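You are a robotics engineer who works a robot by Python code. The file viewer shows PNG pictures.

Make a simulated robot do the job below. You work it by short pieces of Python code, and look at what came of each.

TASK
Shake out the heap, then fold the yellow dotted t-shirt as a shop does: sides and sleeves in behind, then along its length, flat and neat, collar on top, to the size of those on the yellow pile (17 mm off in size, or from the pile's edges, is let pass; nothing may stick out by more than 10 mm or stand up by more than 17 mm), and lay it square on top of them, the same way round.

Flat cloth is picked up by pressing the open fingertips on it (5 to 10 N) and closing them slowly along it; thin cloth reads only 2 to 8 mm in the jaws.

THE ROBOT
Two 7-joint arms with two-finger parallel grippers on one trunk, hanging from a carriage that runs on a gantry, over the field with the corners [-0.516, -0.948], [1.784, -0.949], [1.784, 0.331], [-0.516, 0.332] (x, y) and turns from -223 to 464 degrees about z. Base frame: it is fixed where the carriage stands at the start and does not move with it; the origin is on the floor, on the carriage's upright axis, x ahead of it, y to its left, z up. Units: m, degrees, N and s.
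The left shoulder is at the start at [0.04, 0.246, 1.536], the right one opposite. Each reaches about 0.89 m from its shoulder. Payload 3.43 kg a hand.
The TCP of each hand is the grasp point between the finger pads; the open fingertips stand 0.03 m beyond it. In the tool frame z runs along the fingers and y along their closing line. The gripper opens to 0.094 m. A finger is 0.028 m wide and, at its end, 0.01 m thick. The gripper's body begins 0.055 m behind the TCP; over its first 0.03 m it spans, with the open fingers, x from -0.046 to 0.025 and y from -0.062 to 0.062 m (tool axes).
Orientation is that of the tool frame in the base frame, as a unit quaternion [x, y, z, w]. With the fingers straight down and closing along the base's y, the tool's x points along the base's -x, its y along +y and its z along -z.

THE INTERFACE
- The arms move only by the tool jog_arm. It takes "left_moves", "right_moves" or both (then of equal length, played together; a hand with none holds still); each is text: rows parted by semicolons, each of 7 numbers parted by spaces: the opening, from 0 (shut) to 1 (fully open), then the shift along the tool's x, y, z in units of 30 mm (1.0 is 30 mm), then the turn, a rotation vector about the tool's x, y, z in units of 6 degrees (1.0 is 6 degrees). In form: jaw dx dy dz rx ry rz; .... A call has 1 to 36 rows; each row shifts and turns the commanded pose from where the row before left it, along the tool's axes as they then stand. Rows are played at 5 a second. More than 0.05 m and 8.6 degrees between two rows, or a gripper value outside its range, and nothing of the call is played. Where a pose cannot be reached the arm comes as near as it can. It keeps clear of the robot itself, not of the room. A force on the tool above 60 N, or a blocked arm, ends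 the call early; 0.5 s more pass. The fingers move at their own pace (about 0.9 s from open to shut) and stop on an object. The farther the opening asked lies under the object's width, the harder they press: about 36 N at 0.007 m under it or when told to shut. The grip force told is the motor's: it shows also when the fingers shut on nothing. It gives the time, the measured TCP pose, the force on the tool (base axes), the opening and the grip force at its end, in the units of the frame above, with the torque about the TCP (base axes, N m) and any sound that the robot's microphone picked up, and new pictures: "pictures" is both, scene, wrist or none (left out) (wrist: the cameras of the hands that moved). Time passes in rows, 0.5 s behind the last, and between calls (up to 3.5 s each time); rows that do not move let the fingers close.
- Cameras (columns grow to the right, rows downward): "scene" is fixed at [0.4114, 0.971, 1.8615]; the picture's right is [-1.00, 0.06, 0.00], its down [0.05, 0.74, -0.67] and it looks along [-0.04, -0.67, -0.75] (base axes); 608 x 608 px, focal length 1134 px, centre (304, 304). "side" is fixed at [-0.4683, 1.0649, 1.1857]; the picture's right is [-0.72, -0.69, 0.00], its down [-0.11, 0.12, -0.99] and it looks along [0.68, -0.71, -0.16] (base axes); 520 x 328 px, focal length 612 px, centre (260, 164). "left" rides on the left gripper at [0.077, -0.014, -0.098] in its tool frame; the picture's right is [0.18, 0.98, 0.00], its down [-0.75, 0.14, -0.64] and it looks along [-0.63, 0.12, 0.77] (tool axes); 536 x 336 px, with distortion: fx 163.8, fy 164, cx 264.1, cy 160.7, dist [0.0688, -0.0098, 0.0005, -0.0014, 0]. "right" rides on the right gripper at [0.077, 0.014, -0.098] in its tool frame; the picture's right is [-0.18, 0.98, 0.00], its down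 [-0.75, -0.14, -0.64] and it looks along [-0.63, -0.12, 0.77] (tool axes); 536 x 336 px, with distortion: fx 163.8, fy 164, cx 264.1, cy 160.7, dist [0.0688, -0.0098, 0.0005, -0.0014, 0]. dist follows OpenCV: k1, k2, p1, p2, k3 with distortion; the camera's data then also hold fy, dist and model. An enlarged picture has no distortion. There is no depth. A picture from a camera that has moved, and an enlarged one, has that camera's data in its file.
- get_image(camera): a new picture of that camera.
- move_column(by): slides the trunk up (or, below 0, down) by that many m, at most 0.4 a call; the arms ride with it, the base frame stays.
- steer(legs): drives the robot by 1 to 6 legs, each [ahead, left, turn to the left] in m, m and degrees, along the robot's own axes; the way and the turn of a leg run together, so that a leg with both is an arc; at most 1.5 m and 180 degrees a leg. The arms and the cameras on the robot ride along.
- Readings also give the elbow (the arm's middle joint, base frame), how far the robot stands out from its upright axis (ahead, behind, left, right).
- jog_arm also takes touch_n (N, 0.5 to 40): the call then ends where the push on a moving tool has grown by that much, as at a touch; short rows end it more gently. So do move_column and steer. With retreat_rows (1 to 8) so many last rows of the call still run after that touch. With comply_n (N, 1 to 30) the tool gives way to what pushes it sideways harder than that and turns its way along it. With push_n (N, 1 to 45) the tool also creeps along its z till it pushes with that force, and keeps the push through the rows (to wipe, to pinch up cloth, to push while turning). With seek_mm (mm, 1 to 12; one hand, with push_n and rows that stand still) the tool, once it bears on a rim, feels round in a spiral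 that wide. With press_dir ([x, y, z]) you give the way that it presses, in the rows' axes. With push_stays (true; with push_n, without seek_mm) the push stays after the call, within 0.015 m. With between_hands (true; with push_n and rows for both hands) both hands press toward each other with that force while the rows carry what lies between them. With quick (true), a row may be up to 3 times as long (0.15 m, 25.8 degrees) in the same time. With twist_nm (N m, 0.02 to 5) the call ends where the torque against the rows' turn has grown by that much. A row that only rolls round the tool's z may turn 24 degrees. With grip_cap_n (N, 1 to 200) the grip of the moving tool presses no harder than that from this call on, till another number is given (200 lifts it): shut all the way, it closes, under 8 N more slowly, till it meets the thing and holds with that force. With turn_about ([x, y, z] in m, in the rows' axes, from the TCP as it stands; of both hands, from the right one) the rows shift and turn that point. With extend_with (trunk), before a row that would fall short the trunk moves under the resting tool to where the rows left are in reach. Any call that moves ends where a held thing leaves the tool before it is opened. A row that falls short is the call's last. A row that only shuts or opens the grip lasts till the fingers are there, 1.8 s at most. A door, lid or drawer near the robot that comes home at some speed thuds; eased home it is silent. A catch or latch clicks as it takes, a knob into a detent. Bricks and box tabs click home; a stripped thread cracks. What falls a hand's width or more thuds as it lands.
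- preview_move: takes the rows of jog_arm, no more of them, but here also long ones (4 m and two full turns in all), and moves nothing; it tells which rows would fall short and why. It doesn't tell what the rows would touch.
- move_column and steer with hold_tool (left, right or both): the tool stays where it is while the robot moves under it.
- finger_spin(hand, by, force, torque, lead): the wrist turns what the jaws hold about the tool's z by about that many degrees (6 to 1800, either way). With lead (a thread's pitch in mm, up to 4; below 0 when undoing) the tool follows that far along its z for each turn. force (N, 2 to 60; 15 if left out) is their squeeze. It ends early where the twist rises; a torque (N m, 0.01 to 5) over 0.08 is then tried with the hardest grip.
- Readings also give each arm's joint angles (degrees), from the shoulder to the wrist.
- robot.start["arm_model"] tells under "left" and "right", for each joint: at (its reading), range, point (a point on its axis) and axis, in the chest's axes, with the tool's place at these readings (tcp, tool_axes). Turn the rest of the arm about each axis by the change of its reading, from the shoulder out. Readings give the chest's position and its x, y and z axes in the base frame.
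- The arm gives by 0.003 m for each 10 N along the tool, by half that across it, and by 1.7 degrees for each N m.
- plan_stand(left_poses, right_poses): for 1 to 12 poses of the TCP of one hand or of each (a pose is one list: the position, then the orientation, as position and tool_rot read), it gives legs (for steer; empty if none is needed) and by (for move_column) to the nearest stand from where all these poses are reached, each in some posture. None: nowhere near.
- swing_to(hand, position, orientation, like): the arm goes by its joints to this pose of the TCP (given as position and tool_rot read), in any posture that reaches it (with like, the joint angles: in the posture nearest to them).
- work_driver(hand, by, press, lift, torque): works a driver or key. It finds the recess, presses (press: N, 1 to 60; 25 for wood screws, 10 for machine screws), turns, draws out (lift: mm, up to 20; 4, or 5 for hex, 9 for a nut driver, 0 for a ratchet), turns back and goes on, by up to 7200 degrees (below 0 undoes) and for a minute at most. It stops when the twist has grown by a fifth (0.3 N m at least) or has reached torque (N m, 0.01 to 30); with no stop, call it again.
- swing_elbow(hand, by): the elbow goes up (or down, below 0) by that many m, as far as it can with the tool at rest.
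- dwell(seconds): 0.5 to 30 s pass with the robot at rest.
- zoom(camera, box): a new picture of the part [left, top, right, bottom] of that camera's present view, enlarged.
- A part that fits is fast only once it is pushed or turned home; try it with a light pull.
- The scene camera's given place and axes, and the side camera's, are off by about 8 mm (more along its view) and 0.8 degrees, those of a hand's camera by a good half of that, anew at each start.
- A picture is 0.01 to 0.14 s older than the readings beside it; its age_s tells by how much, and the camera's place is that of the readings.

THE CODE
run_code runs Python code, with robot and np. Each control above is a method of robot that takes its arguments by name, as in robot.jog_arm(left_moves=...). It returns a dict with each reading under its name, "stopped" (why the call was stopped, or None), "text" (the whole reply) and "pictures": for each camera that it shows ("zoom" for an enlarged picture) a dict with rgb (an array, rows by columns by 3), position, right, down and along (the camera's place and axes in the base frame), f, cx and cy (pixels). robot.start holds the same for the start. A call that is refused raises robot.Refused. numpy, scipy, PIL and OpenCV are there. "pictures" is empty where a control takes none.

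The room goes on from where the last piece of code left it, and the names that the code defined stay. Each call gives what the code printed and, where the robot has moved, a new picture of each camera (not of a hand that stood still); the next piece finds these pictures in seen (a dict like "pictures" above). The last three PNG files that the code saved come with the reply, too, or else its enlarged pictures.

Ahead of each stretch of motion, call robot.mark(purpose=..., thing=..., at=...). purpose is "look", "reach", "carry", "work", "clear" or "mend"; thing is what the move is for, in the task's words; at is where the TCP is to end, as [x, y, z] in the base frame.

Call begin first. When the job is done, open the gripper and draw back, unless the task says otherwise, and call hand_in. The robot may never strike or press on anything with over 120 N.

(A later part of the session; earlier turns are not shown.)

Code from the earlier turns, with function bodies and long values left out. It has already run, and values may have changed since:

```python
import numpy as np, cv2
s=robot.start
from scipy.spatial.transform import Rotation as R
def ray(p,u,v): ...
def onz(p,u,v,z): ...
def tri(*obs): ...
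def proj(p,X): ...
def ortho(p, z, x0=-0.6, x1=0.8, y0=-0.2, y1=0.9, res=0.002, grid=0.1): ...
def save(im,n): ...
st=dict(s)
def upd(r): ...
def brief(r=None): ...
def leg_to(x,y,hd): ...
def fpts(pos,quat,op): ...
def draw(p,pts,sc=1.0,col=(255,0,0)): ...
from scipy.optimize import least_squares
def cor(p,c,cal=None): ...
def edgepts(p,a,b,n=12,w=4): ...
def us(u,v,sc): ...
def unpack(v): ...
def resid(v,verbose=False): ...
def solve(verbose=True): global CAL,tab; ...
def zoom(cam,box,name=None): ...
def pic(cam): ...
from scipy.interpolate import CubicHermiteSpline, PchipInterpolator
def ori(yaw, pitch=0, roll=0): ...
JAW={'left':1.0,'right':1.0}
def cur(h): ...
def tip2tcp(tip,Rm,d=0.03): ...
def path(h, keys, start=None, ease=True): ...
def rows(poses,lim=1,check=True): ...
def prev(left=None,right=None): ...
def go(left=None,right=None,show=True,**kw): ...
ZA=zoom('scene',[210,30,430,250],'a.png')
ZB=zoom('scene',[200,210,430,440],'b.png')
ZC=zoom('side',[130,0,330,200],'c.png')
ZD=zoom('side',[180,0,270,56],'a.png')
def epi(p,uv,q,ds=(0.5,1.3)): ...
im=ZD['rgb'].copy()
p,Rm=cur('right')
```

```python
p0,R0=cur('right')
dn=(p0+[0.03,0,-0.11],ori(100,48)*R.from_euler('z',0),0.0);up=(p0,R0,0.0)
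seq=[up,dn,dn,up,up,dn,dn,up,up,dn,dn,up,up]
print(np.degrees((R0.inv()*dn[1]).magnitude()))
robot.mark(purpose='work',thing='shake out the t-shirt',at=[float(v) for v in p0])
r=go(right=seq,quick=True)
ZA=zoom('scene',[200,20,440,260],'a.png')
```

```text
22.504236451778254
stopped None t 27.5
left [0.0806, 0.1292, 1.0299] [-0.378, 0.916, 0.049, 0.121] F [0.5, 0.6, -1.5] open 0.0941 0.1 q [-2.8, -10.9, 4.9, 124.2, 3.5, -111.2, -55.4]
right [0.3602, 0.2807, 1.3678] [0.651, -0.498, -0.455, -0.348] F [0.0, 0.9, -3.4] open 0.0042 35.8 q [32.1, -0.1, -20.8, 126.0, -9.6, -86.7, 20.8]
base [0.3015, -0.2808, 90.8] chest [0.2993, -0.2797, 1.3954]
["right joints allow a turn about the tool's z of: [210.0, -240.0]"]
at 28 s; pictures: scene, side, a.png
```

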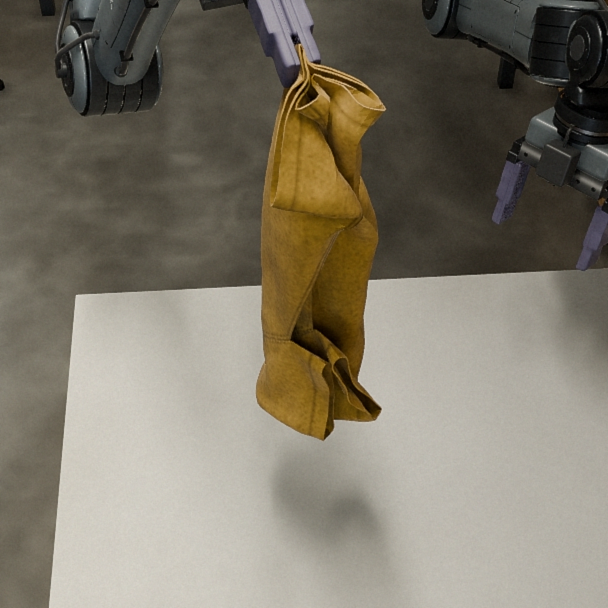

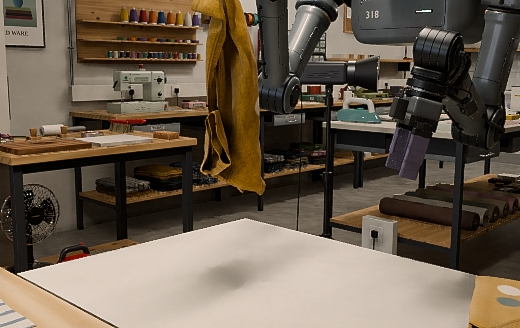

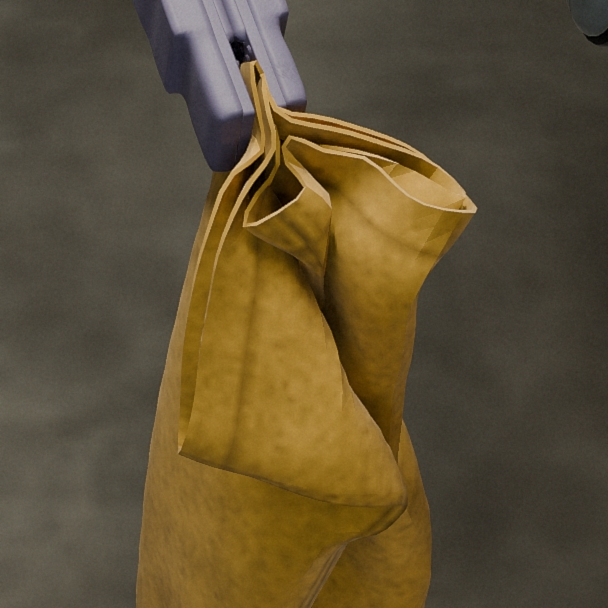

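```python
AM=s['arm_model']
def fk(h,q):
    m=AM[h];Rm=np.eye(3);t=np.zeros(3);pts=[]
    for i in range(7):
        a=np.array(m['axis'][i]);a=a/np.linalg.norm(a);p=np.array(m['point'][i]);pts.append(Rm@p+t)
        Ri=R.from_rotvec(a*np.radians(q[i]-m['at'][i])).as_matrix();ti=p-Ri@p
        t=Rm@ti+t;Rm=Rm@Ri
    return Rm@np.array(m['tcp'])+t,Rm@np.array(m['tool_axes']).T,np.array(pts)
def chest(c=None):
    if c is None: c=[*st['chest position'],st['robot x, y, heading'][2]]
    return np.array(c[:3]),R.from_euler('z',c[3],degrees=True)
def ik(h,pos,rot,c=None,q0=None,n=6,seed=0):
    cp,cR=chest(c);pl=cR.inv().apply(np.array(pos)-cp);Rl=(cR.inv()*rot).as_matrix();lo,hi=np.array(AM[h]['range']).T
    mid=(lo+hi)/2;hw=(hi-lo)/2;rng=np.random.default_rng(seed);best=None
    def f(q):
        p,Rm,_=fk(h,q);return np.concatenate([(p-pl)*100,R.from_matrix(Rm@Rl.T).as_rotvec()*20,0.15*((q-mid)/hw)**5])
    for k in range(n):
        q=np.array(q0 if q0 is not None else st[h+'_joint angles'],float)+(rng.normal(0,25,7) if k else 0)
        so=least_squares(f,np.clip(q,lo+1,hi-1),bounds=(lo,hi),max_nfev=60)
        if best is None or so.cost<best.cost-1e-4: best=so
    q=best.x;p,Rm,pts=fk(h,q)
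    return dict(q=np.round(q),ep=round(float(np.linalg.norm(p-pl))*1000,1),er=round(float(np.degrees(R.from_matrix(Rm@Rl.T).magnitude())),1),margin=round(float(np.min(np.minimum(q-lo,hi-q))),1),elbow=np.round(cR.apply(pts[3])+cp,2))
p,Rm,_=fk('right',st['right_joint angles']);cp,cR=chest();print(cR.apply(p)+cp,st['right_position'])
for cz in(1.40,1.55):
  for yaw,pit in((195,70),(210,60),(210,40),(225,30),(240,20),(255,10)):
    print(cz,yaw,pit,ik('right',[0.36,0.2,1.29],ori(yaw,pit),[0.3,-0.28,cz,90.8],n=3))
  for yaw,pit in((0,90),(-20,90),(-40,90),(-20,60),(-40,60)):
    print(cz,'L',yaw,pit,ik('left',[0.30,0.22,1.19],ori(yaw,pit),[0.3,-0.28,cz,90.8],n=3))
```

```text
[0.35941798 0.28096822 1.36826764] [0.3602, 0.2807, 1.3678]
1.4 195 70 {'q': array([ 80.,  50., -76., 100., -44.,  47.,  59.]), 'ep': 0.0, 'er': 0.0, 'margin': 40.1, 'elbow': array([0.78, 0.01, 1.37])}
1.4 210 60 {'q': array([100.,  40., -97.,  90., -51.,  60.,  45.]), 'ep': 0.0, 'er': 0.0, 'margin': 32.9, 'elbow': array([0.73, 0.04, 1.44])}
1.4 210 40 {'q': array([ 113.,   34., -106.,   94.,  -57.,   52.,   46.]), 'ep': 0.0, 'er': 0.0, 'margin': 27.2, 'elbow': array([0.71, 0.04, 1.51])}
1.4 225 30 {'q': array([ 122.,   23., -117.,   89.,  -61.,   57.,   29.]), 'ep': 0.0, 'er': 0.0, 'margin': 22.9, 'elbow': array([0.65, 0.05, 1.56])}
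1.4 240 20 {'q': array([ 128.,   15., -123.,   88.,  -64.,   56.,   14.]), 'ep': 0.0, 'er': 0.0, 'margin': 20.2, 'elbow': array([0.6 , 0.04, 1.59])}
1.4 255 10 {'q': array([  25.,  -15.,  -16.,  116.,    0., -115., -143.]), 'ep': 77.5, 'er': 37.2, 'margin': 0.0, 'elbow': array([ 0.45, -0.07,  1.12])}
1.4 L 0 90 {'q': array([  17.,  -23.,  -18.,  117.,   84., -115., -126.]), 'ep': 31.5, 'er': 37.6, 'margin': 0.0, 'elbow': array([ 0.19, -0.12,  1.11])}
1.4 L -20 90 {'q': array([  17.,  -23.,  -20.,  113.,   84., -115., -132.]), 'ep': 41.6, 'er': 50.9, 'margin': 0.0, 'elbow': array([ 0.19, -0.12,  1.11])}
1.4 L -40 90 {'q': array([  18.,  -23.,  -20.,  107.,   70., -115., -136.]), 'ep': 56.1, 'er': 64.4, 'margin': 0.0, 'elbow': array([ 0.19, -0.12,  1.12])}
1.4 L -20 60 {'q': array([  22.,  -23.,  -16.,  104.,   59., -115., -128.]), 'ep': 35.5, 'er': 31.5, 'margin': 0.0, 'elbow': array([ 0.19, -0.1 ,  1.12])}
1.4 L -40 60 {'q': array([  24.,  -23.,  -15.,   97.,   48., -115., -137.]), 'ep': 60.1, 'er': 41.8, 'margin': 0.0, 'elbow': array([ 0.19, -0.09,  1.13])}
1.55 195 70 {'q': array([ 64.,  45., -75.,  91., -48.,  42.,  38.]), 'ep': 0.0, 'er': 0.0, 'margin': 35.7, 'elbow': array([0.76, 0.01, 1.44])}
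1.55 210 60 {'q': array([ 84.,  36., -98.,  83., -52.,  53.,  30.]), 'ep': 0.0, 'er': 0.0, 'margin': 32.0, 'elbow': array([0.72, 0.06, 1.52])}
1.55 210 40 {'q': array([  94.,   34., -104.,   91.,  -56.,   38.,   36.]), 'ep': 0.0, 'er': 0.0, 'margin': 27.8, 'elbow': array([0.7 , 0.06, 1.56])}
1.55 225 30 {'q': array([ 102.,   24., -113.,   87.,  -60.,   40.,   24.]), 'ep': 0.0, 'er': 0.0, 'margin': 23.6, 'elbow': array([0.65, 0.08, 1.61])}
1.55 240 20 {'q': array([ 108.,   17., -119.,   88.,  -63.,   37.,   13.]), 'ep': 0.0, 'er': 0.0, 'margin': 21.0, 'elbow': array([0.62, 0.08, 1.64])}
1.55 255 10 {'q': array([  17.,  -12.,  -16.,  107.,    0., -115., -145.]), 'ep': 44.4, 'er': 20.1, 'margin': 0.0, 'elbow': array([ 0.47, -0.11,  1.24])}
1.55 L 0 90 {'q': array([ 34.,  23., -45.,  68., -55.,  37.,  14.]), 'ep': 0.0, 'er': 0.0, 'margin': 28.7, 'elbow': array([-0.06, -0.05,  1.3 ])}
1.55 L -20 90 {'q': array([  60.,  -10.,   62.,    2.,   52., -113., -172.]), 'ep': 17.3, 'er': 4.4, 'margin': 0.0, 'elbow': array([0.08, 0.06, 1.39])}
1.55 L -40 90 {'q': array([  58.,  -10.,   68.,    2.,   -0., -115., -125.]), 'ep': 10.7, 'er': 1.2, 'margin': 0.0, 'elbow': array([0.08, 0.05, 1.38])}
1.55 L -20 60 {'q': array([  28.,  -23.,   -1.,   72.,   66., -115., -158.]), 'ep': 33.3, 'er': 19.6, 'margin': 0.0, 'elbow': array([ 0.18, -0.07,  1.29])}
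1.55 L -40 60 {'q': array([  67.,  -17.,   30.,    2.,   52., -112., -172.]), 'ep': 19.5, 'er': 5.0, 'margin': 0.0, 'elbow': array([0.13, 0.07, 1.44])}
at 28 s; pictures: none, as the robot has not moved
```

```python
qL=[60,45,-70,85,-50,50,-30]
for yaw,pit in((0,90),(-20,90),(-35,90),(-45,90),(-30,75),(-30,100)):
    print('L',yaw,pit,ik('left',[0.28,0.20,1.22],ori(yaw,pit),q0=qL,n=2))
for yaw,pit in((210,70),(220,70),(230,70),(230,55),(240,50)):
    print('R',yaw,pit,ik('right',[0.38,0.18,1.32],ori(yaw,pit),q0=[90,45,-90,95,-50,55,50],n=2))
for yaw,pit in((210,70),(225,60)):
    pr=path('right',[(10,[0.38,0.24,1.35],ori(160,70),0),(11,[0.38,0.18,1.32],ori(yaw,pit),0)])
    pl=path('left',[(10,[0.10,0.22,1.15],ori(30,60),0.8),(11,[0.17,0.27,1.23],ori(-25,88),0.6)])
    prev(pl,pr)
```

```text
L 0 90 {'q': array([ 40.,  39., -45., 103., -40.,  31.,  50.]), 'ep': 0.0, 'er': 0.0, 'margin': 41.5, 'elbow': array([-0.15, -0.05,  1.2 ])}
L -20 90 {'q': array([ 63.,  38., -71.,  87., -39.,  57.,  47.]), 'ep': 0.0, 'er': 0.0, 'margin': 45.4, 'elbow': array([-0.13,  0.01,  1.27])}
L -35 90 {'q': array([ 77.,  29., -88.,  73., -44.,  78.,  37.]), 'ep': 0.0, 'er': 0.0, 'margin': 37.5, 'elbow': array([-0.09,  0.06,  1.32])}
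L -45 90 {'q': array([  83.,   25., -104.,   69.,  -15.,   91.,   56.]), 'ep': 0.0, 'er': 0.0, 'margin': 24.3, 'elbow': array([-0.07,  0.07,  1.35])}
L -30 75 {'q': array([ 82.,  33., -89.,  82., -46.,  62.,  41.]), 'ep': 0.0, 'er': 0.0, 'margin': 37.8, 'elbow': array([-0.11,  0.05,  1.35])}
L -30 100 {'q': array([ 65.,  31., -76.,  75., -41.,  75.,  41.]), 'ep': 0.0, 'er': 0.0, 'margin': 39.5, 'elbow': array([-0.1 ,  0.04,  1.27])}
R 210 70 {'q': array([ 95.,  47., -89.,  95., -48.,  65.,  50.]), 'ep': 0.0, 'er': 0.0, 'margin': 36.4, 'elbow': array([0.77, 0.02, 1.42])}
R 220 70 {'q': array([ 103.,   39., -101.,   87.,  -51.,   77.,   39.]), 'ep': 0.0, 'er': 0.0, 'margin': 32.9, 'elbow': array([0.73, 0.04, 1.45])}
R 230 70 {'q': array([ 111.,   31., -117.,   82.,  -45.,   90.,   32.]), 'ep': 0.0, 'er': 0.0, 'margin': 24.6, 'elbow': array([0.69, 0.06, 1.49])}
R 230 55 {'q': array([ 119.,   27., -120.,   84.,  -57.,   82.,   22.]), 'ep': 0.0, 'er': 0.0, 'margin': 26.7, 'elbow': array([0.67, 0.05, 1.53])}
R 240 50 {'q': array([ 126.,   17., -133.,   81.,  -55.,   89.,   11.]), 'ep': 0.0, 'er': 0.0, 'margin': 14.4, 'elbow': array([0.62, 0.04, 1.57])}
left hand would fall short: row 5, 6, 7, 8, 9, 10, 11, 12, 13, 14, 15, 16, 17, 18, 19, 20, 21 (row 5: the arm would meet the robot's body; short by 0.01 m and 3.0 degrees; another posture of the arm reaches the last pose; with extend_with the robot looks for a place from which the rows are in reach)
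right hand would fall short: row 7, 8, 9, 10, 11, 12, 13, 14, 15, 16, 17, 18, 19, 20, 21 (row 7: the arm would meet the robot's body; short by 0.003 m and 4.0 degrees; another posture of the arm reaches the last pose; with extend_with the robot looks for a place from which the rows are in reach)
left hand would fall short: row 5, 6, 7, 8, 9, 10, 11, 12, 13, 14, 15, 16, 17, 18, 19, 20, 21 (row 5: the arm would meet the robot's body; short by 0.01 m and 3.0 degrees; another posture of the arm reaches the last pose; with extend_with the robot looks for a place from which the rows are in reach)
right hand would fall short: row 7, 8, 9, 10, 11, 12, 13, 14, 15, 16, 17, 18, 19, 20, 21 (row 7: joint 6 at its end (1 is at the shoulder); short by 0.003 m and 3.0 degrees; another posture of the arm reaches the last pose; with extend_with the robot looks for a place from which the rows are in reach)
at 32 s; pictures: scene, side
```

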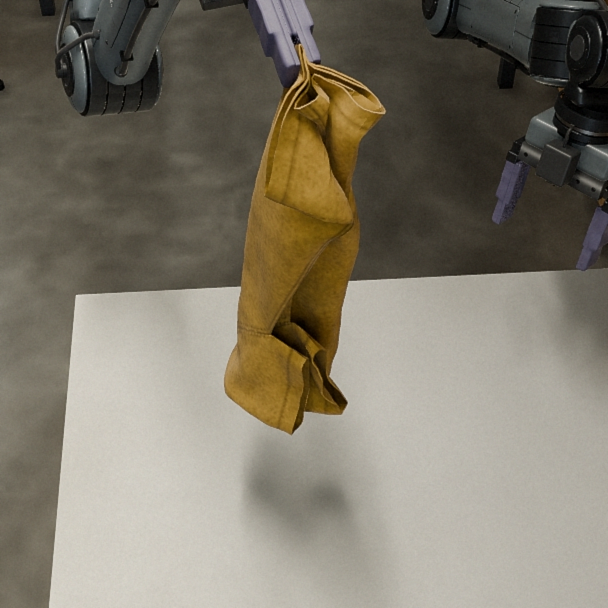

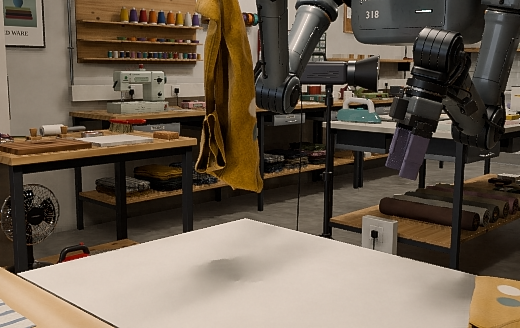

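```python
def fkw(h,q,c=None):
    cp,cR=chest(c);p,Rm,pts=fk(h,q);return cR.apply(p)+cp,cR*R.from_matrix(Rm),cR.apply(pts)+cp
def showj(h,q1,n=8):
    q0=np.array(st[h+'_joint angles'])
    for t in np.linspace(0,1,n+1):
        p,Rm,pts=fkw(h,q0+(np.array(q1)-q0)*t);print(np.round(p,3),'z',np.round(Rm.apply([0,0,1]),2),'x',np.round(Rm.apply([1,0,0]),2),'elbow',np.round(pts[3],2))
qR=ik('right',[0.40,0.22,1.33],ori(215,68),q0=[90,45,-90,95,-50,55,50],n=1);print(qR)
showj('right',qR['q'])
qL_=ik('left',[0.17,0.29,1.24],ori(-25,88),q0=qL,n=1);print(qL_)
showj('left',qL_['q'])
def jpath(h,q1,n,jaw=None):
    q0=np.array(st[h+'_joint angles']);p0,R0=cur(h);pm,Rmm,_=fkw(h,q0);out=[];j0=JAW[h];j1=j0 if jaw is None else jaw
    for t in np.linspace(0,1,n+1):
        e=0.4*t+0.6*(3*t*t-2*t**3);p,Rm,_=fkw(h,q0+(np.array(q1)-q0)*e);out.append((p+(p0-pm)*(1-e),Rm,j0+(j1-j0)*e))
    out[0]=(p0,R0,j0);return out
prev(jpath('left',qL_['q'],26),jpath('right',qR['q'],26))
```

```text
{'q': array([ 107.,   38., -106.,   80.,  -52.,   80.,   38.]), 'ep': 0.0, 'er': 0.0, 'margin': 32.4, 'elbow': array([0.73, 0.04, 1.47])}
[0.359 0.281 1.368] z [-0.25  0.91 -0.34] x [ 0.09 -0.33 -0.94] elbow [ 0.53 -0.03  1.12]
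[0.263 0.282 1.429] z [-0.47  0.88 -0.05] x [ 0.24  0.07 -0.97] elbow [0.55 0.01 1.16]
[0.175 0.254 1.444] z [-0.72  0.69  0.08] x [ 0.29  0.4  -0.87] elbow [0.58 0.04 1.2 ]
[0.119 0.221 1.414] z [-0.91  0.41  0.03] x [ 0.25  0.61 -0.75] elbow [0.6  0.06 1.25]
[0.109 0.2   1.358] z [-0.98  0.14 -0.14] x [ 0.2   0.7  -0.68] elbow [0.62 0.08 1.29]
[0.146 0.195 1.305] z [-0.94 -0.1  -0.33] x [ 0.17  0.7  -0.7 ] elbow [0.65 0.08 1.34]
[0.219 0.203 1.277] z [-0.84 -0.29 -0.46] x [ 0.21  0.6  -0.77] elbow [0.67 0.08 1.39]
[0.309 0.213 1.286] z [-0.76 -0.44 -0.47] x [ 0.28  0.44 -0.86] elbow [0.7  0.06 1.43]
[0.403 0.219 1.331] z [-0.76 -0.53 -0.38] x [ 0.32  0.2  -0.93] elbow [0.73 0.04 1.47]
{'q': array([  83.,   35., -100.,   61.,  -12.,   89.,   63.]), 'ep': 0.0, 'er': 0.0, 'margin': 26.0, 'elbow': array([-0.12,  0.05,  1.35])}
[0.08  0.129 1.03 ] z [ 0.18  0.18 -0.97] x [-0.68 -0.68 -0.26] elbow [ 0.11 -0.23  1.06]
[0.143 0.264 1.098] z [ 0.14  0.61 -0.78] x [-0.67 -0.52 -0.53] elbow [ 0.09 -0.17  1.07]
[0.232 0.344 1.186] z [ 0.25  0.87 -0.43] x [-0.64 -0.19 -0.75] elbow [ 0.06 -0.11  1.08]
[0.326 0.367 1.255] z [ 0.47  0.88 -0.07] x [-0.51  0.21 -0.83] elbow [ 0.03 -0.05  1.11]
[0.397 0.35  1.282] z [0.72 0.68 0.16] x [-0.29  0.5  -0.82] elbow [ 0.   -0.01  1.15]
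[0.42  0.323 1.27 ] z [0.91 0.36 0.22] x [-0.05  0.6  -0.8 ] elbow [-0.03  0.02  1.2 ]
[0.386 0.303 1.24 ] z [0.99 0.04 0.15] x [ 0.11  0.5  -0.86] elbow [-0.06  0.04  1.25]
[0.297 0.296 1.223] z [ 0.97 -0.23  0.04] x [ 0.1   0.29 -0.95] elbow [-0.09  0.05  1.3 ]
[0.17  0.29  1.239] z [ 0.91 -0.42 -0.04] x [-0.03  0.02 -1.  ] elbow [-0.12  0.05  1.35]
right hand would fall short: row 13, 14, 15, 16 (row 13: the arm would meet the other arm; short by 0.015 m and 5.0 degrees; another posture of the arm reaches the last pose; with extend_with the robot looks for a place from which the rows are in reach)
at 33 s; pictures: scene, side
```

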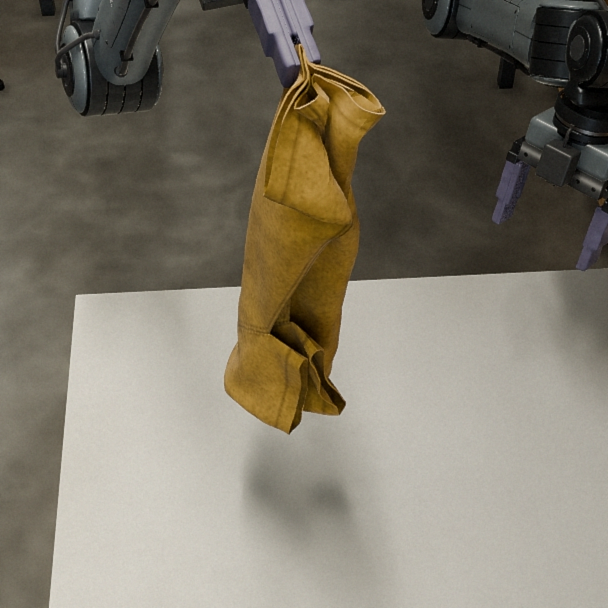

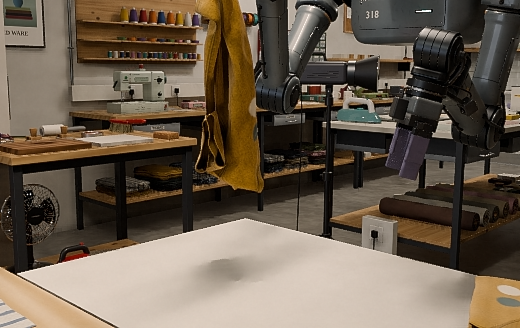

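```python
def prevt(left=None,right=None):
    a={}
    if left: a['left_moves']=rows(left,check=False)
    if right: a['right_moves']=rows(right,check=False)
    return robot.preview_move(**a)['text']
for a,b in(((115,88),(165,80)),((120,80),(165,72)),((110,95),(160,85))):
    pr=path('right',[(6,[0.38,0.32,1.34],ori(*a),0),(9,[0.39,0.29,1.33],ori(*b),0),(9,[0.40,0.22,1.33],ori(215,68),0)])
    print('R',a,b,prevt(right=pr))
for p1,a in(([0.05,0.30,1.13],(60,70)),([0.06,0.32,1.15],(70,75)),([0.08,0.28,1.10],(60,65))):
    pl=path('left',[(11,p1,ori(*a),0.8),(13,[0.15,0.29,1.23],ori(-20,88),0.6)])
    print('L',p1,a,prevt(left=pl))
```

```text
R (115, 88) (165, 80) every row is in reach
R (120, 80) (165, 72) every row is in reach
R (110, 95) (160, 85) every row is in reach
L [0.05, 0.3, 1.13] (60, 70) left hand would fall short: row 8, 9, 10, 11, 13, 14, 15, 16, 17, 18, 19, 20, 21, 22, 23, 24 (row 8: the arm would meet the robot's body; short by 0.021 m and 6.0 degrees; another posture of the arm reaches the last pose; with extend_with the robot looks for a place from which the rows are in reach)
L [0.06, 0.32, 1.15] (70, 75) left hand would fall short: row 7, 8, 9, 10, 11, 14, 15, 16, 17, 18, 19, 20, 21, 22, 23, 24 (row 7: the arm would meet the robot's body; short by 0.027 m and 7.0 degrees; another posture of the arm reaches the last pose; with extend_with the robot looks for a place from which the rows are in reach)
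L [0.08, 0.28, 1.1] (60, 65) left hand would fall short: row 7, 8, 9, 10, 11, 14, 15, 16, 17, 18, 19, 20, 21, 22, 23, 24 (row 7: the arm would meet the robot's body; short by 0.019 m and 6.0 degrees; another posture of the arm reaches the last pose; with extend_with the robot looks for a place from which the rows are in reach)
at 33 s; pictures: scene, side
```

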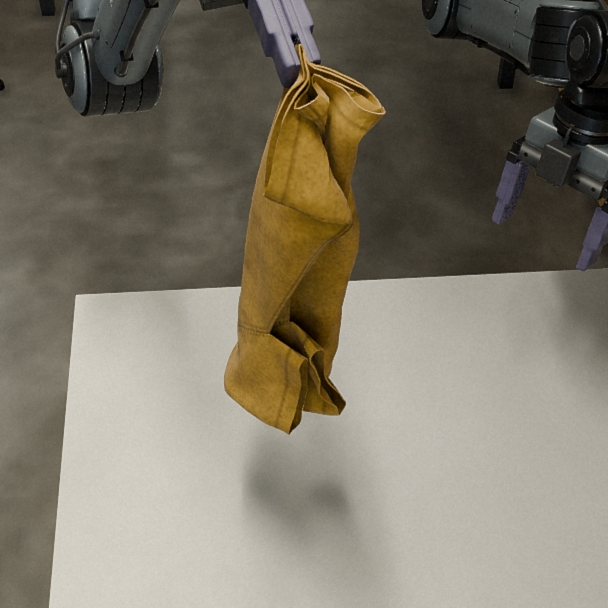

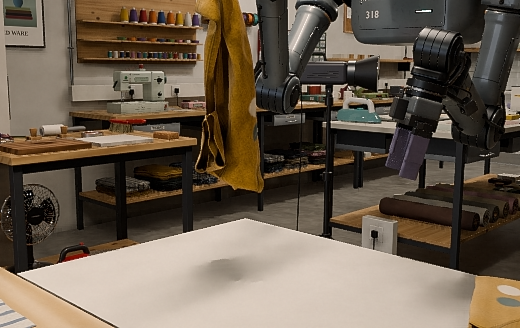

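```python
pr=path('right',[(8,[0.38,0.32,1.34],ori(120,80),0),(10,[0.39,0.29,1.33],ori(165,72),0),(10,[0.40,0.22,1.33],ori(215,68),0)])
for p1,a,p2,b in(([0.08,0.29,1.09],(80,52),[0.12,0.34,1.18],(45,80)),([0.10,0.30,1.10],(78,55),[0.14,0.33,1.18],(40,80)),([0.06,0.30,1.07],(90,55),[0.12,0.34,1.16],(50,80))):
    pl=path('left',[(9,p1,ori(*a),0.9),(8,p2,ori(*b),0.8),(11,[0.17,0.29,1.23],ori(-20,88),0.6)])
    print('L',p1,a,prevt(pl,pr))
    try: rows(pl);rows(pr)
    except AssertionError as e: print(e)
```

```text
L [0.08, 0.29, 1.09] (80, 52) left hand would fall short: row 6, 7, 8, 10, 11, 12, 13, 14, 15, 16, 17, 21, 22, 23, 24, 25, 26, 27, 28 (row 6: the arm would meet the robot's body; short by 0.023 m and 7.0 degrees; another posture of the arm reaches the last pose; with extend_with the robot looks for a place from which the rows are in reach)
L [0.1, 0.3, 1.1] (78, 55) left hand would fall short: row 6, 7, 8, 9, 14, 15, 16, 17, 18, 19, 20, 21, 22, 23, 24, 25, 26, 27, 28 (row 6: the arm would meet the robot's body; short by 0.022 m and 6.0 degrees; another posture of the arm reaches the last pose; with extend_with the robot looks for a place from which the rows are in reach)
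L [0.06, 0.3, 1.07] (90, 55) left hand would fall short: row 6, 7, 8, 9, 10, 11, 12, 13, 14, 15, 16, 17, 21, 22, 23, 24, 25, 26, 27, 28 (row 6: the arm would meet the robot's body; short by 0.025 m and 8.0 degrees; another posture of the arm reaches the last pose; with extend_with the robot looks for a place from which the rows are in reach)
at 33 s; pictures: scene, side
```

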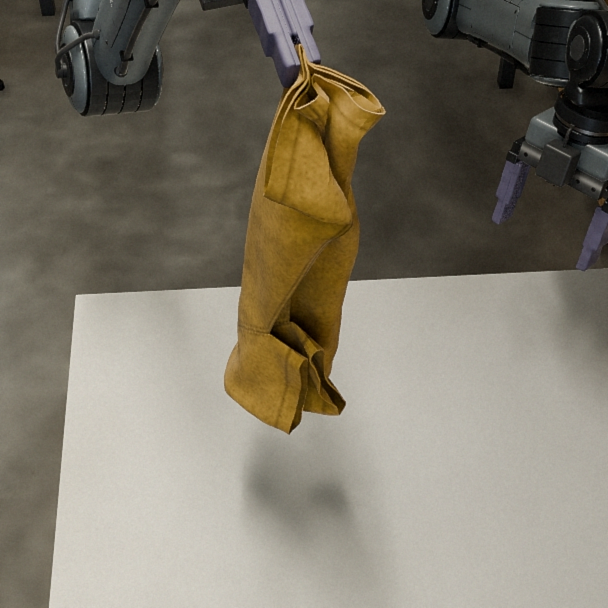

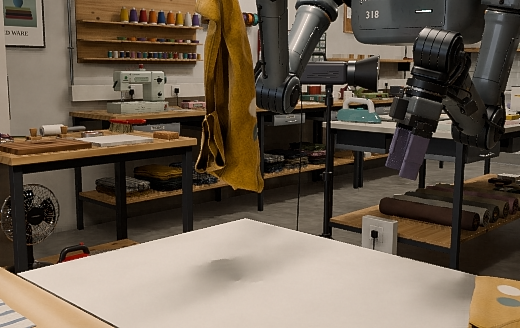

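```python
def jpath2(h,keys,jaw=None):
    q0=np.array(st[h+'_joint angles']);p0,R0=cur(h);pm,_,_=fkw(h,q0);ts=np.cumsum([0]+[k[0] for k in keys]).astype(float);Q=np.array([q0]+[k[1] for k in keys],float)
    D=PchipInterpolator(ts,Q).derivative()(ts);D[0]=0.4*(Q[1]-Q[0])/ts[1];D[-1]=0.4*(Q[-1]-Q[-2])/(ts[-1]-ts[-2]);sp=CubicHermiteSpline(ts,Q,D)
    out=[];j0=JAW[h];j1=j0 if jaw is None else jaw
    for t in np.arange(ts[-1]+1):
        e=t/ts[-1];p,Rm,_=fkw(h,sp(t));out.append((p+(p0-pm)*(1-e),Rm,j0+(j1-j0)*e))
    out[0]=(p0,R0,j0);return out
qf=ik('left',[0.17,0.29,1.23],ori(-20,88),q0=qL,n=1)['q'];print(qf)
for qm1,qm2 in(([8,8,-8,112,-5,-70,-25],[30,30,-38,95,-25,-5,20]),([8,12,-5,112,-5,-70,-30],[35,38,-40,92,-25,5,25])):
    pl=jpath2('left',[(8,qm1),(9,qm2),(11,qf)],0.6)
    print(np.round([p[0] for p in pl[::3]],2).tolist())
    print(prevt(pl,pr))
    try: rows(pl);rows(pr)
    except AssertionError as e: print(e)
```

```text
[ 80.  36. -92.  62. -35.  83.  45.]
[[0.08, 0.13, 1.03], [0.07, 0.18, 1.04], [0.06, 0.26, 1.06], [0.09, 0.32, 1.1], [0.14, 0.36, 1.13], [0.21, 0.35, 1.14], [0.27, 0.33, 1.14], [0.29, 0.3, 1.15], [0.25, 0.28, 1.17], [0.19, 0.29, 1.22]]
every row is in reach
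[[0.08, 0.13, 1.03], [0.06, 0.18, 1.04], [0.03, 0.26, 1.06], [0.03, 0.33, 1.11], [0.08, 0.38, 1.15], [0.15, 0.38, 1.16], [0.21, 0.35, 1.16], [0.24, 0.31, 1.17], [0.22, 0.29, 1.19], [0.18, 0.29, 1.22]]
every row is in reach
at 33 s; pictures: scene, side
```

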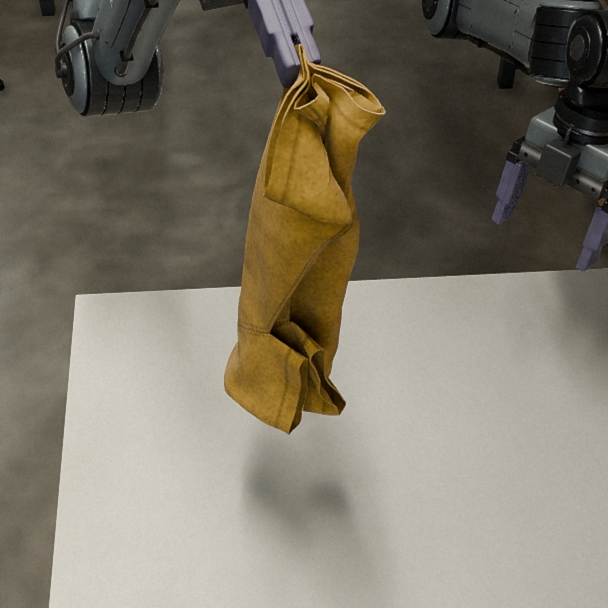

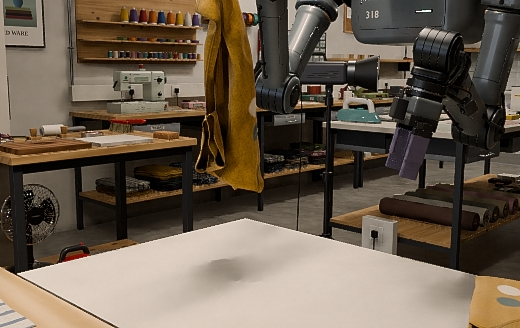

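```python
pr=path('right',[(8,[0.38,0.32,1.33],ori(120,80),0),(10,[0.39,0.29,1.31],ori(165,72),0),(10,[0.40,0.225,1.30],ori(218,68),0)])
pl0=jpath2('left',[(8,[8,12,-5,112,-5,-70,-30]),(9,[35,38,-40,92,-25,5,25]),(11,qf)],0.6)[:12]
j=JAW['left'];JAW['left']=pl0[-1][2]
pl=pl0+path('left',[(7,[0.14,0.33,1.18],ori(28,82),0.7),(10,[0.20,0.28,1.20],ori(-22,88),0.6)],start=pl0[-1][:2],ease=False)[1:];JAW['left']=j
t=prevt(pl,pr);print(t,len(pl),len(pr));rows(pl)
if t.startswith('every'):
    robot.mark(purpose='reach',thing='the free hem corner of the hanging t-shirt',at=[0.20,0.28,1.20])
    r=go(pl,pr)
```

```text
every row is in reach 29 29
Traceback (most recent call last):
  File "code28", line 6, in <module>
    t=prevt(pl,pr);print(t,len(pl),len(pr));rows(pl)
                                            ~~~~^^^^
  File "code13", line 30, in rows
    if check: assert np.linalg.norm(d)<=0.0498*lim and np.linalg.norm(w)<=8.55*lim,(len(out),np.linalg.norm(d),np.linalg.norm(w))
                     ^^^^^^^^^^^^^^^^^^^^^^^^^^^^^^^^^^^^^^^^^^^^^^^^^^^^^^^^^^^^^
AssertionError: (11, np.float64(0.01435042481739781), np.float64(9.167857163491348))
at 33 s; pictures: scene, side
```

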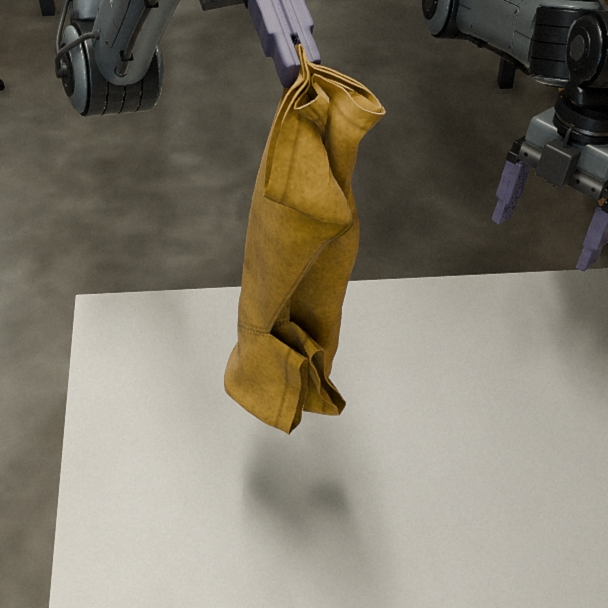

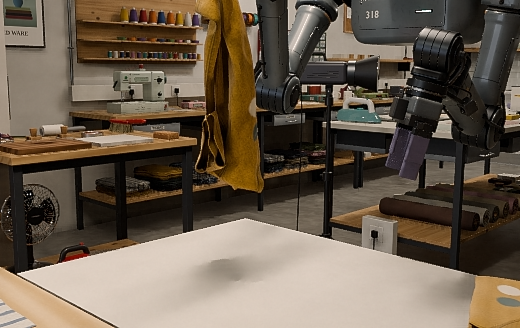

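```python
pr=path('right',[(9,[0.38,0.32,1.33],ori(120,80),0),(11,[0.39,0.29,1.31],ori(165,72),0),(10,[0.40,0.225,1.30],ori(218,68),0)])
j=JAW['left'];JAW['left']=pl0[-1][2]
pl=pl0+path('left',[(9,[0.14,0.33,1.18],ori(28,82),0.7),(10,[0.20,0.28,1.20],ori(-22,88),0.6)],start=pl0[-1][:2],ease=False)[1:];JAW['left']=j
t=prevt(pl,pr);print(t,len(pl),len(pr));rows(pl)
if t.startswith('every'):
    robot.mark(purpose='reach',thing='the free hem corner of the hanging t-shirt',at=[0.20,0.28,1.20])
    r=go(pl,pr)
```

```text
every row is in reach 31 31
stopped None t 39.6
left [0.2001, 0.2801, 1.2006] [0.137, 0.705, -0.129, 0.684] F [3.1, 1.1, 0.3] open 0.0581 0.1 q [80.1, 24.3, -92.6, 47.3, -70.6, 86.0, 8.1]
right [0.3993, 0.2257, 1.3003] [0.783, 0.27, -0.53, 0.183] F [0.0, 3.6, 0.3] open 0.0038 35.8 q [104.3, 27.1, -108.7, 66.2, -80.3, 84.7, 4.1]
base [0.3015, -0.2808, 90.8] chest [0.2994, -0.2796, 1.3962]
["left joints allow a turn about the tool's z of: [320.0, -110.0]", "right joints allow a turn about the tool's z of: [170.0, -310.0]"]
at 40 s; pictures: scene, right, left, side
```

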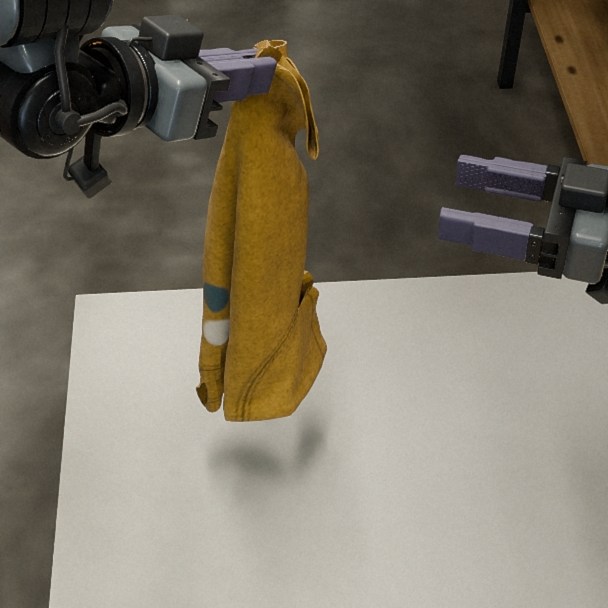

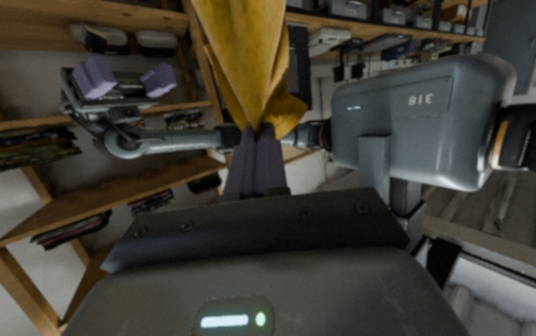

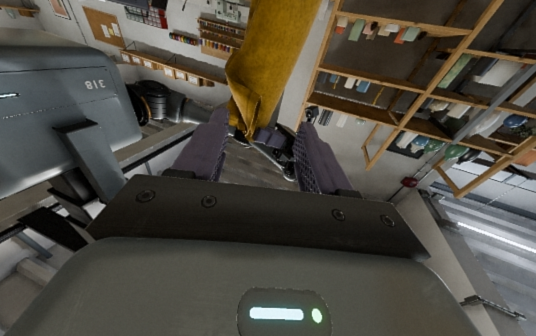

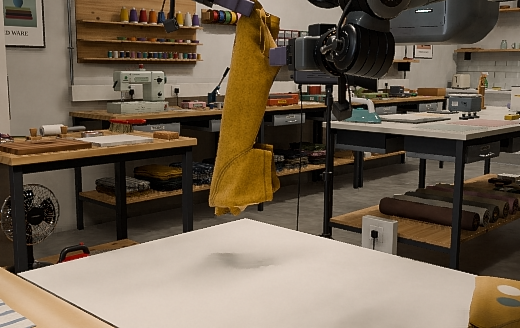

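```python
ZA=zoom('scene',[220,20,380,180],'a.png')
ZB=zoom('side',[210,0,320,90],'b.png')
ZC=zoom('left',[180,40,330,160],'c.png')
```

```text
at 41 s; pictures: a.png, b.png, c.png
```

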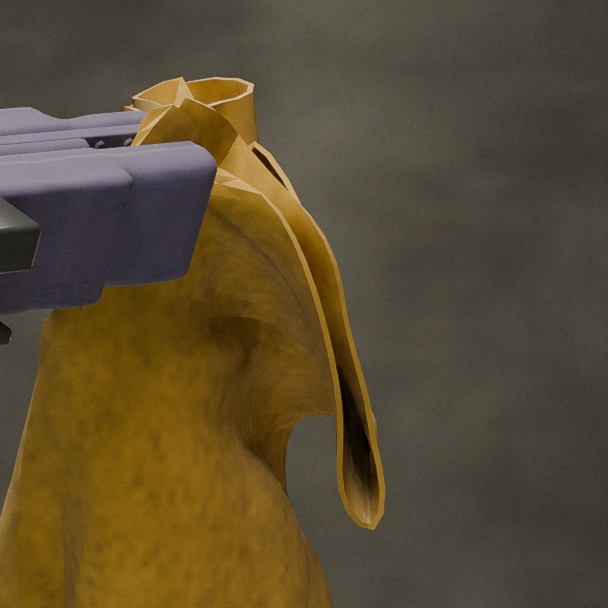

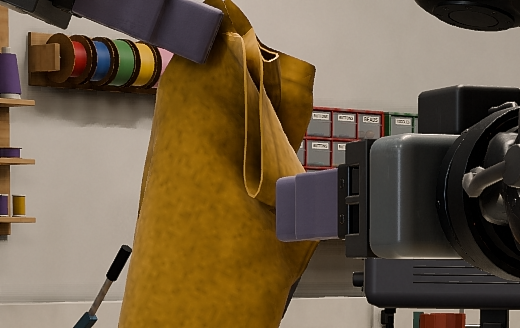

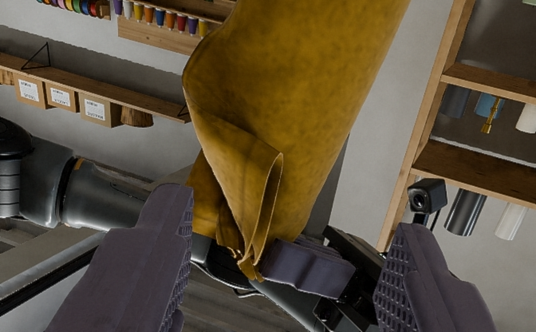

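```python
print('corner',tri((ZA,373,529),(ZB,254,197),(ZC,282,153)))
print('corner AB',tri((ZA,373,529),(ZB,254,197)),'AC',tri((ZA,373,529),(ZC,282,153)))
def curve_hit(p,uv,q,poly):
    # point on p's ray whose picture in q lies on the polyline
    o,d=ray(p,*uv);ts=np.linspace(0.05,1.8,3500);X=o+ts[:,None]*d;U=proj(q,X);poly=np.array(poly,float)
    PP=np.concatenate([np.linspace(a,b,100) for a,b in zip(poly[:-1],poly[1:])])
    D=np.linalg.norm(U[:,None]-PP[None],axis=2).min(1);i=D.argmin();return np.round(X[i],4),round(float(D[i]),1)
seamC=[(282,153),(250,133),(215,117),(193,110),(184,85),(188,62),(215,30)]
for uv in((335,416),(305,417),(290,430)): print('seam',curve_hit(ZA,uv,ZC,seamC))
hem1B=[(254,197),(245,180),(246,120),(245,60),(238,37)];hem2B=[(254,197),(262,180),(260,120),(261,65),(258,48)]
for uv in((340,470),(336,380),(318,290),(285,222)): print('hem a',curve_hit(ZA,uv,ZB,hem1B))
for uv in((383,480),(365,380),(343,290),(315,220)): print('hem b',curve_hit(ZA,uv,ZB,hem2B))
```

```text
corner (array([0.33285129, 0.22460582, 1.20636723]), [0.0011, 0.0009, 0.0014])
corner AB (array([0.33329607, 0.22393608, 1.20535623]), [0.0005, 0.0005]) AC (array([0.33324751, 0.22500593, 1.2070322 ]), [0.0011, 0.0011])
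seam (array([0.3376, 0.1653, 1.1894]), 0.1)
seam (array([0.3445, 0.1618, 1.1866]), 0.2)
seam (array([0.348 , 0.1608, 1.182 ]), 0.1)
hem a (array([0.341 , 0.2222, 1.221 ]), 0.3)
hem a (array([0.3419, 0.2208, 1.2453]), 0.3)
hem a (array([0.3457, 0.2176, 1.2675]), 0.3)
hem a (array([0.3526, 0.214 , 1.283 ]), 0.1)
hem b (array([0.3311, 0.2198, 1.2155]), 0.1)
hem b (array([0.3353, 0.2171, 1.2419]), 0.2)
hem b (array([0.3399, 0.2121, 1.2629]), 0.3)
hem b (array([0.3457, 0.207 , 1.278 ]), 0.1)
at 41 s; pictures: none, as the robot has not moved
```

```python
K=np.array([0.335,0.223,1.220]);f=np.array([0.08,-0.97,-0.2]);T=K+0.030*f
for yaw,pit in((-60,80),(-55,80),(-50,80),(-45,80)):
    Rg=ori(yaw,pit);d=Rg.apply([0,0,1]);c=Rg.apply([0,1,0]);G=tip2tcp(T,Rg)
    pl=path('left',[(7,G-0.055*d+0.006*c,Rg,0.56),(5,G+0.004*c,Rg,0.56)])
    print(yaw,np.round(G,3),np.round(c,2),prevt(left=pl))
```

```text
-60 [0.323 0.219 1.219] [0.87 0.5  0.  ] left hand would fall short: row 6 (row 6: joint 6 at its end (1 is at the shoulder); short by 0.014 m and 5.0 degrees; another posture of the arm reaches the last pose; with extend_with the robot looks for a place from which the rows are in reach)
-55 [0.32  0.218 1.219] [0.82 0.57 0.  ] every row is in reach
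-50 [0.318 0.217 1.219] [0.77 0.64 0.  ] every row is in reach
-45 [0.317 0.215 1.219] [0.71 0.71 0.  ] every row is in reach
at 41 s; pictures: scene, side
```

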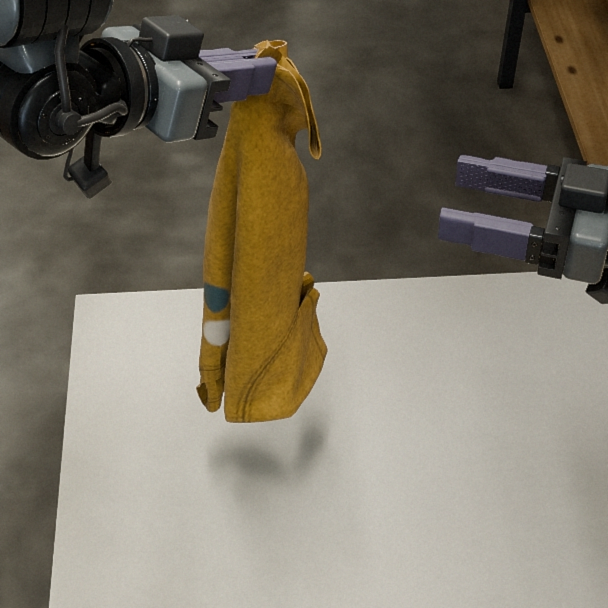

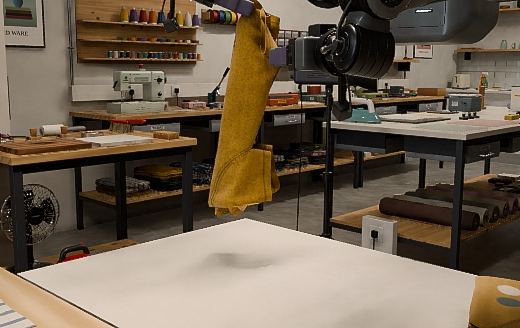

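```python
T=T+[-0.002,0,0];Rg=ori(-53,80);d=Rg.apply([0,0,1]);c=Rg.apply([0,1,0]);G=tip2tcp(T,Rg)
pl=path('left',[(7,G-0.055*d+0.005*c,Rg,0.54),(5,G+0.003*c,Rg,0.54)])
robot.mark(purpose='reach',thing='the free hem corner of the hanging t-shirt',at=[float(v) for v in G])
r=go(left=pl)
ZA=zoom('scene',[220,20,420,220],'a.png')
ZC=zoom('left',[170,60,350,190],'c.png')
```

```text
stopped None t 44.1
left [0.3198, 0.2187, 1.2189] [0.341, 0.686, -0.29, 0.574] F [1.0, 0.4, 1.1] open 0.0522 0.1 q [92.4, 7.4, -117.2, 52.5, -31.5, 99.9, 36.8]
right [0.4, 0.2258, 1.2998] [0.783, 0.269, -0.53, 0.183] F [0.7, 2.8, 2.1] open 0.0038 36.1 q [104.4, 27.1, -108.9, 66.2, -80.3, 84.8, 4.1]
base [0.3015, -0.2808, 90.8] chest [0.2994, -0.2795, 1.3955]
["left joints allow a turn about the tool's z of: [260.0, -110.0]"]
at 45 s; pictures: scene, left, side, a.png, c.png
```

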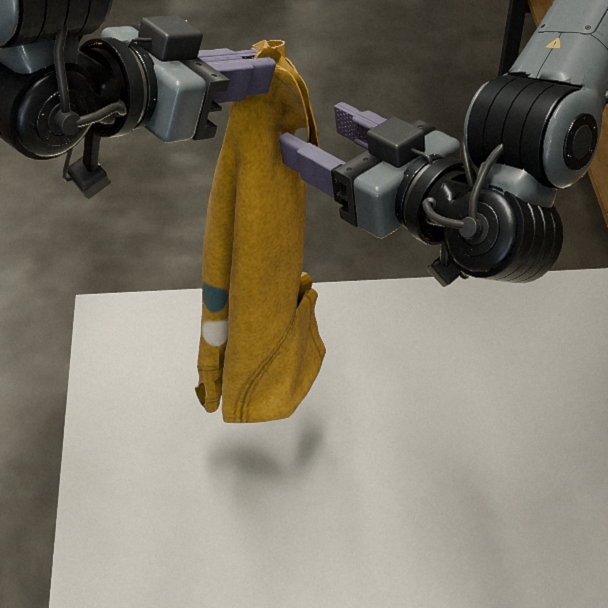

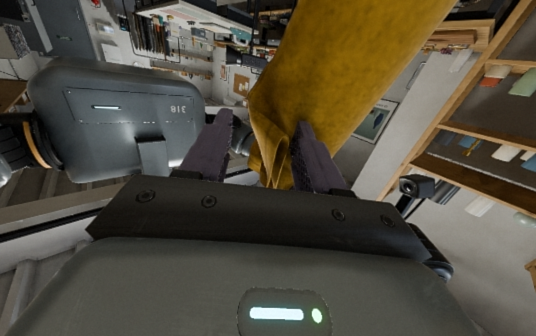

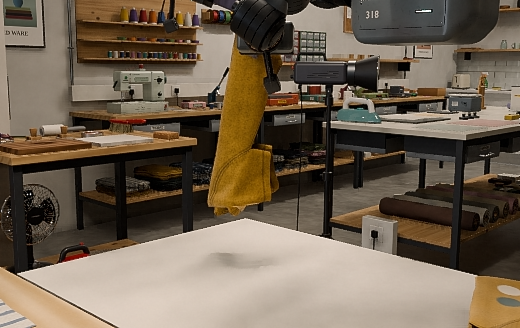

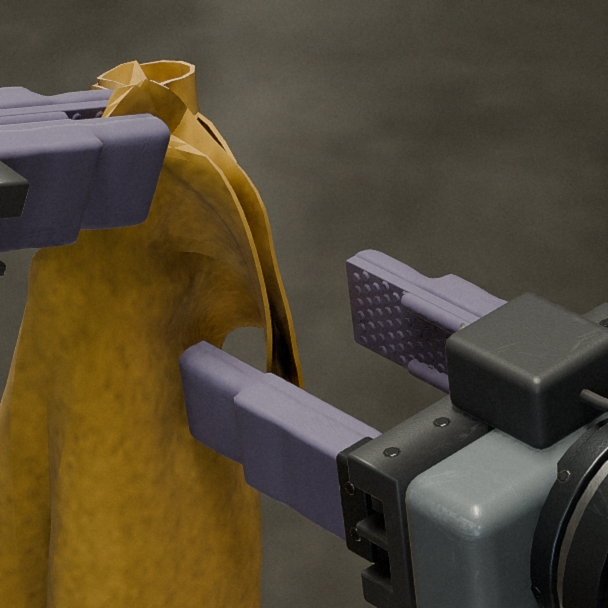

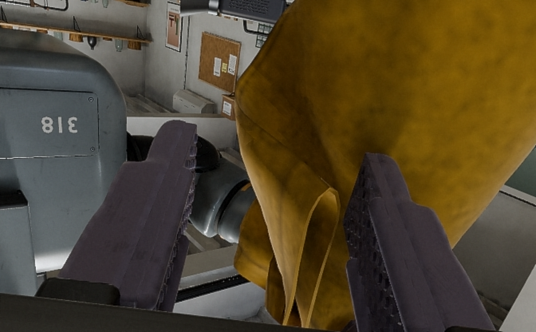

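```python
pl=path('left',[(5,G+0.003*d,Rg,0.0),(2,None,None,0.0)])
r=go(left=pl)
ZA=zoom('scene',[220,20,420,220],'a.png')
ZC=zoom('left',[170,60,350,190],'c.png')
```

```text
stopped None t 51.0
left [0.3195, 0.2154, 1.2184] [0.344, 0.685, -0.285, 0.575] F [1.5, 0.6, 1.2] open 0.0032 8.6 q [92.4, 8.2, -116.7, 54.0, -31.7, 98.9, 36.2]
right [0.3999, 0.2258, 1.2998] [0.783, 0.269, -0.53, 0.184] F [0.7, 2.8, 2.0] open 0.0038 35.8 q [104.4, 27.1, -108.9, 66.2, -80.3, 84.8, 4.1]
base [0.3015, -0.2808, 90.8] chest [0.2993, -0.2795, 1.3955]
["left joints allow a turn about the tool's z of: [260.0, -110.0]"]
at 51 s; pictures: scene, left, side, a.png, c.png
```

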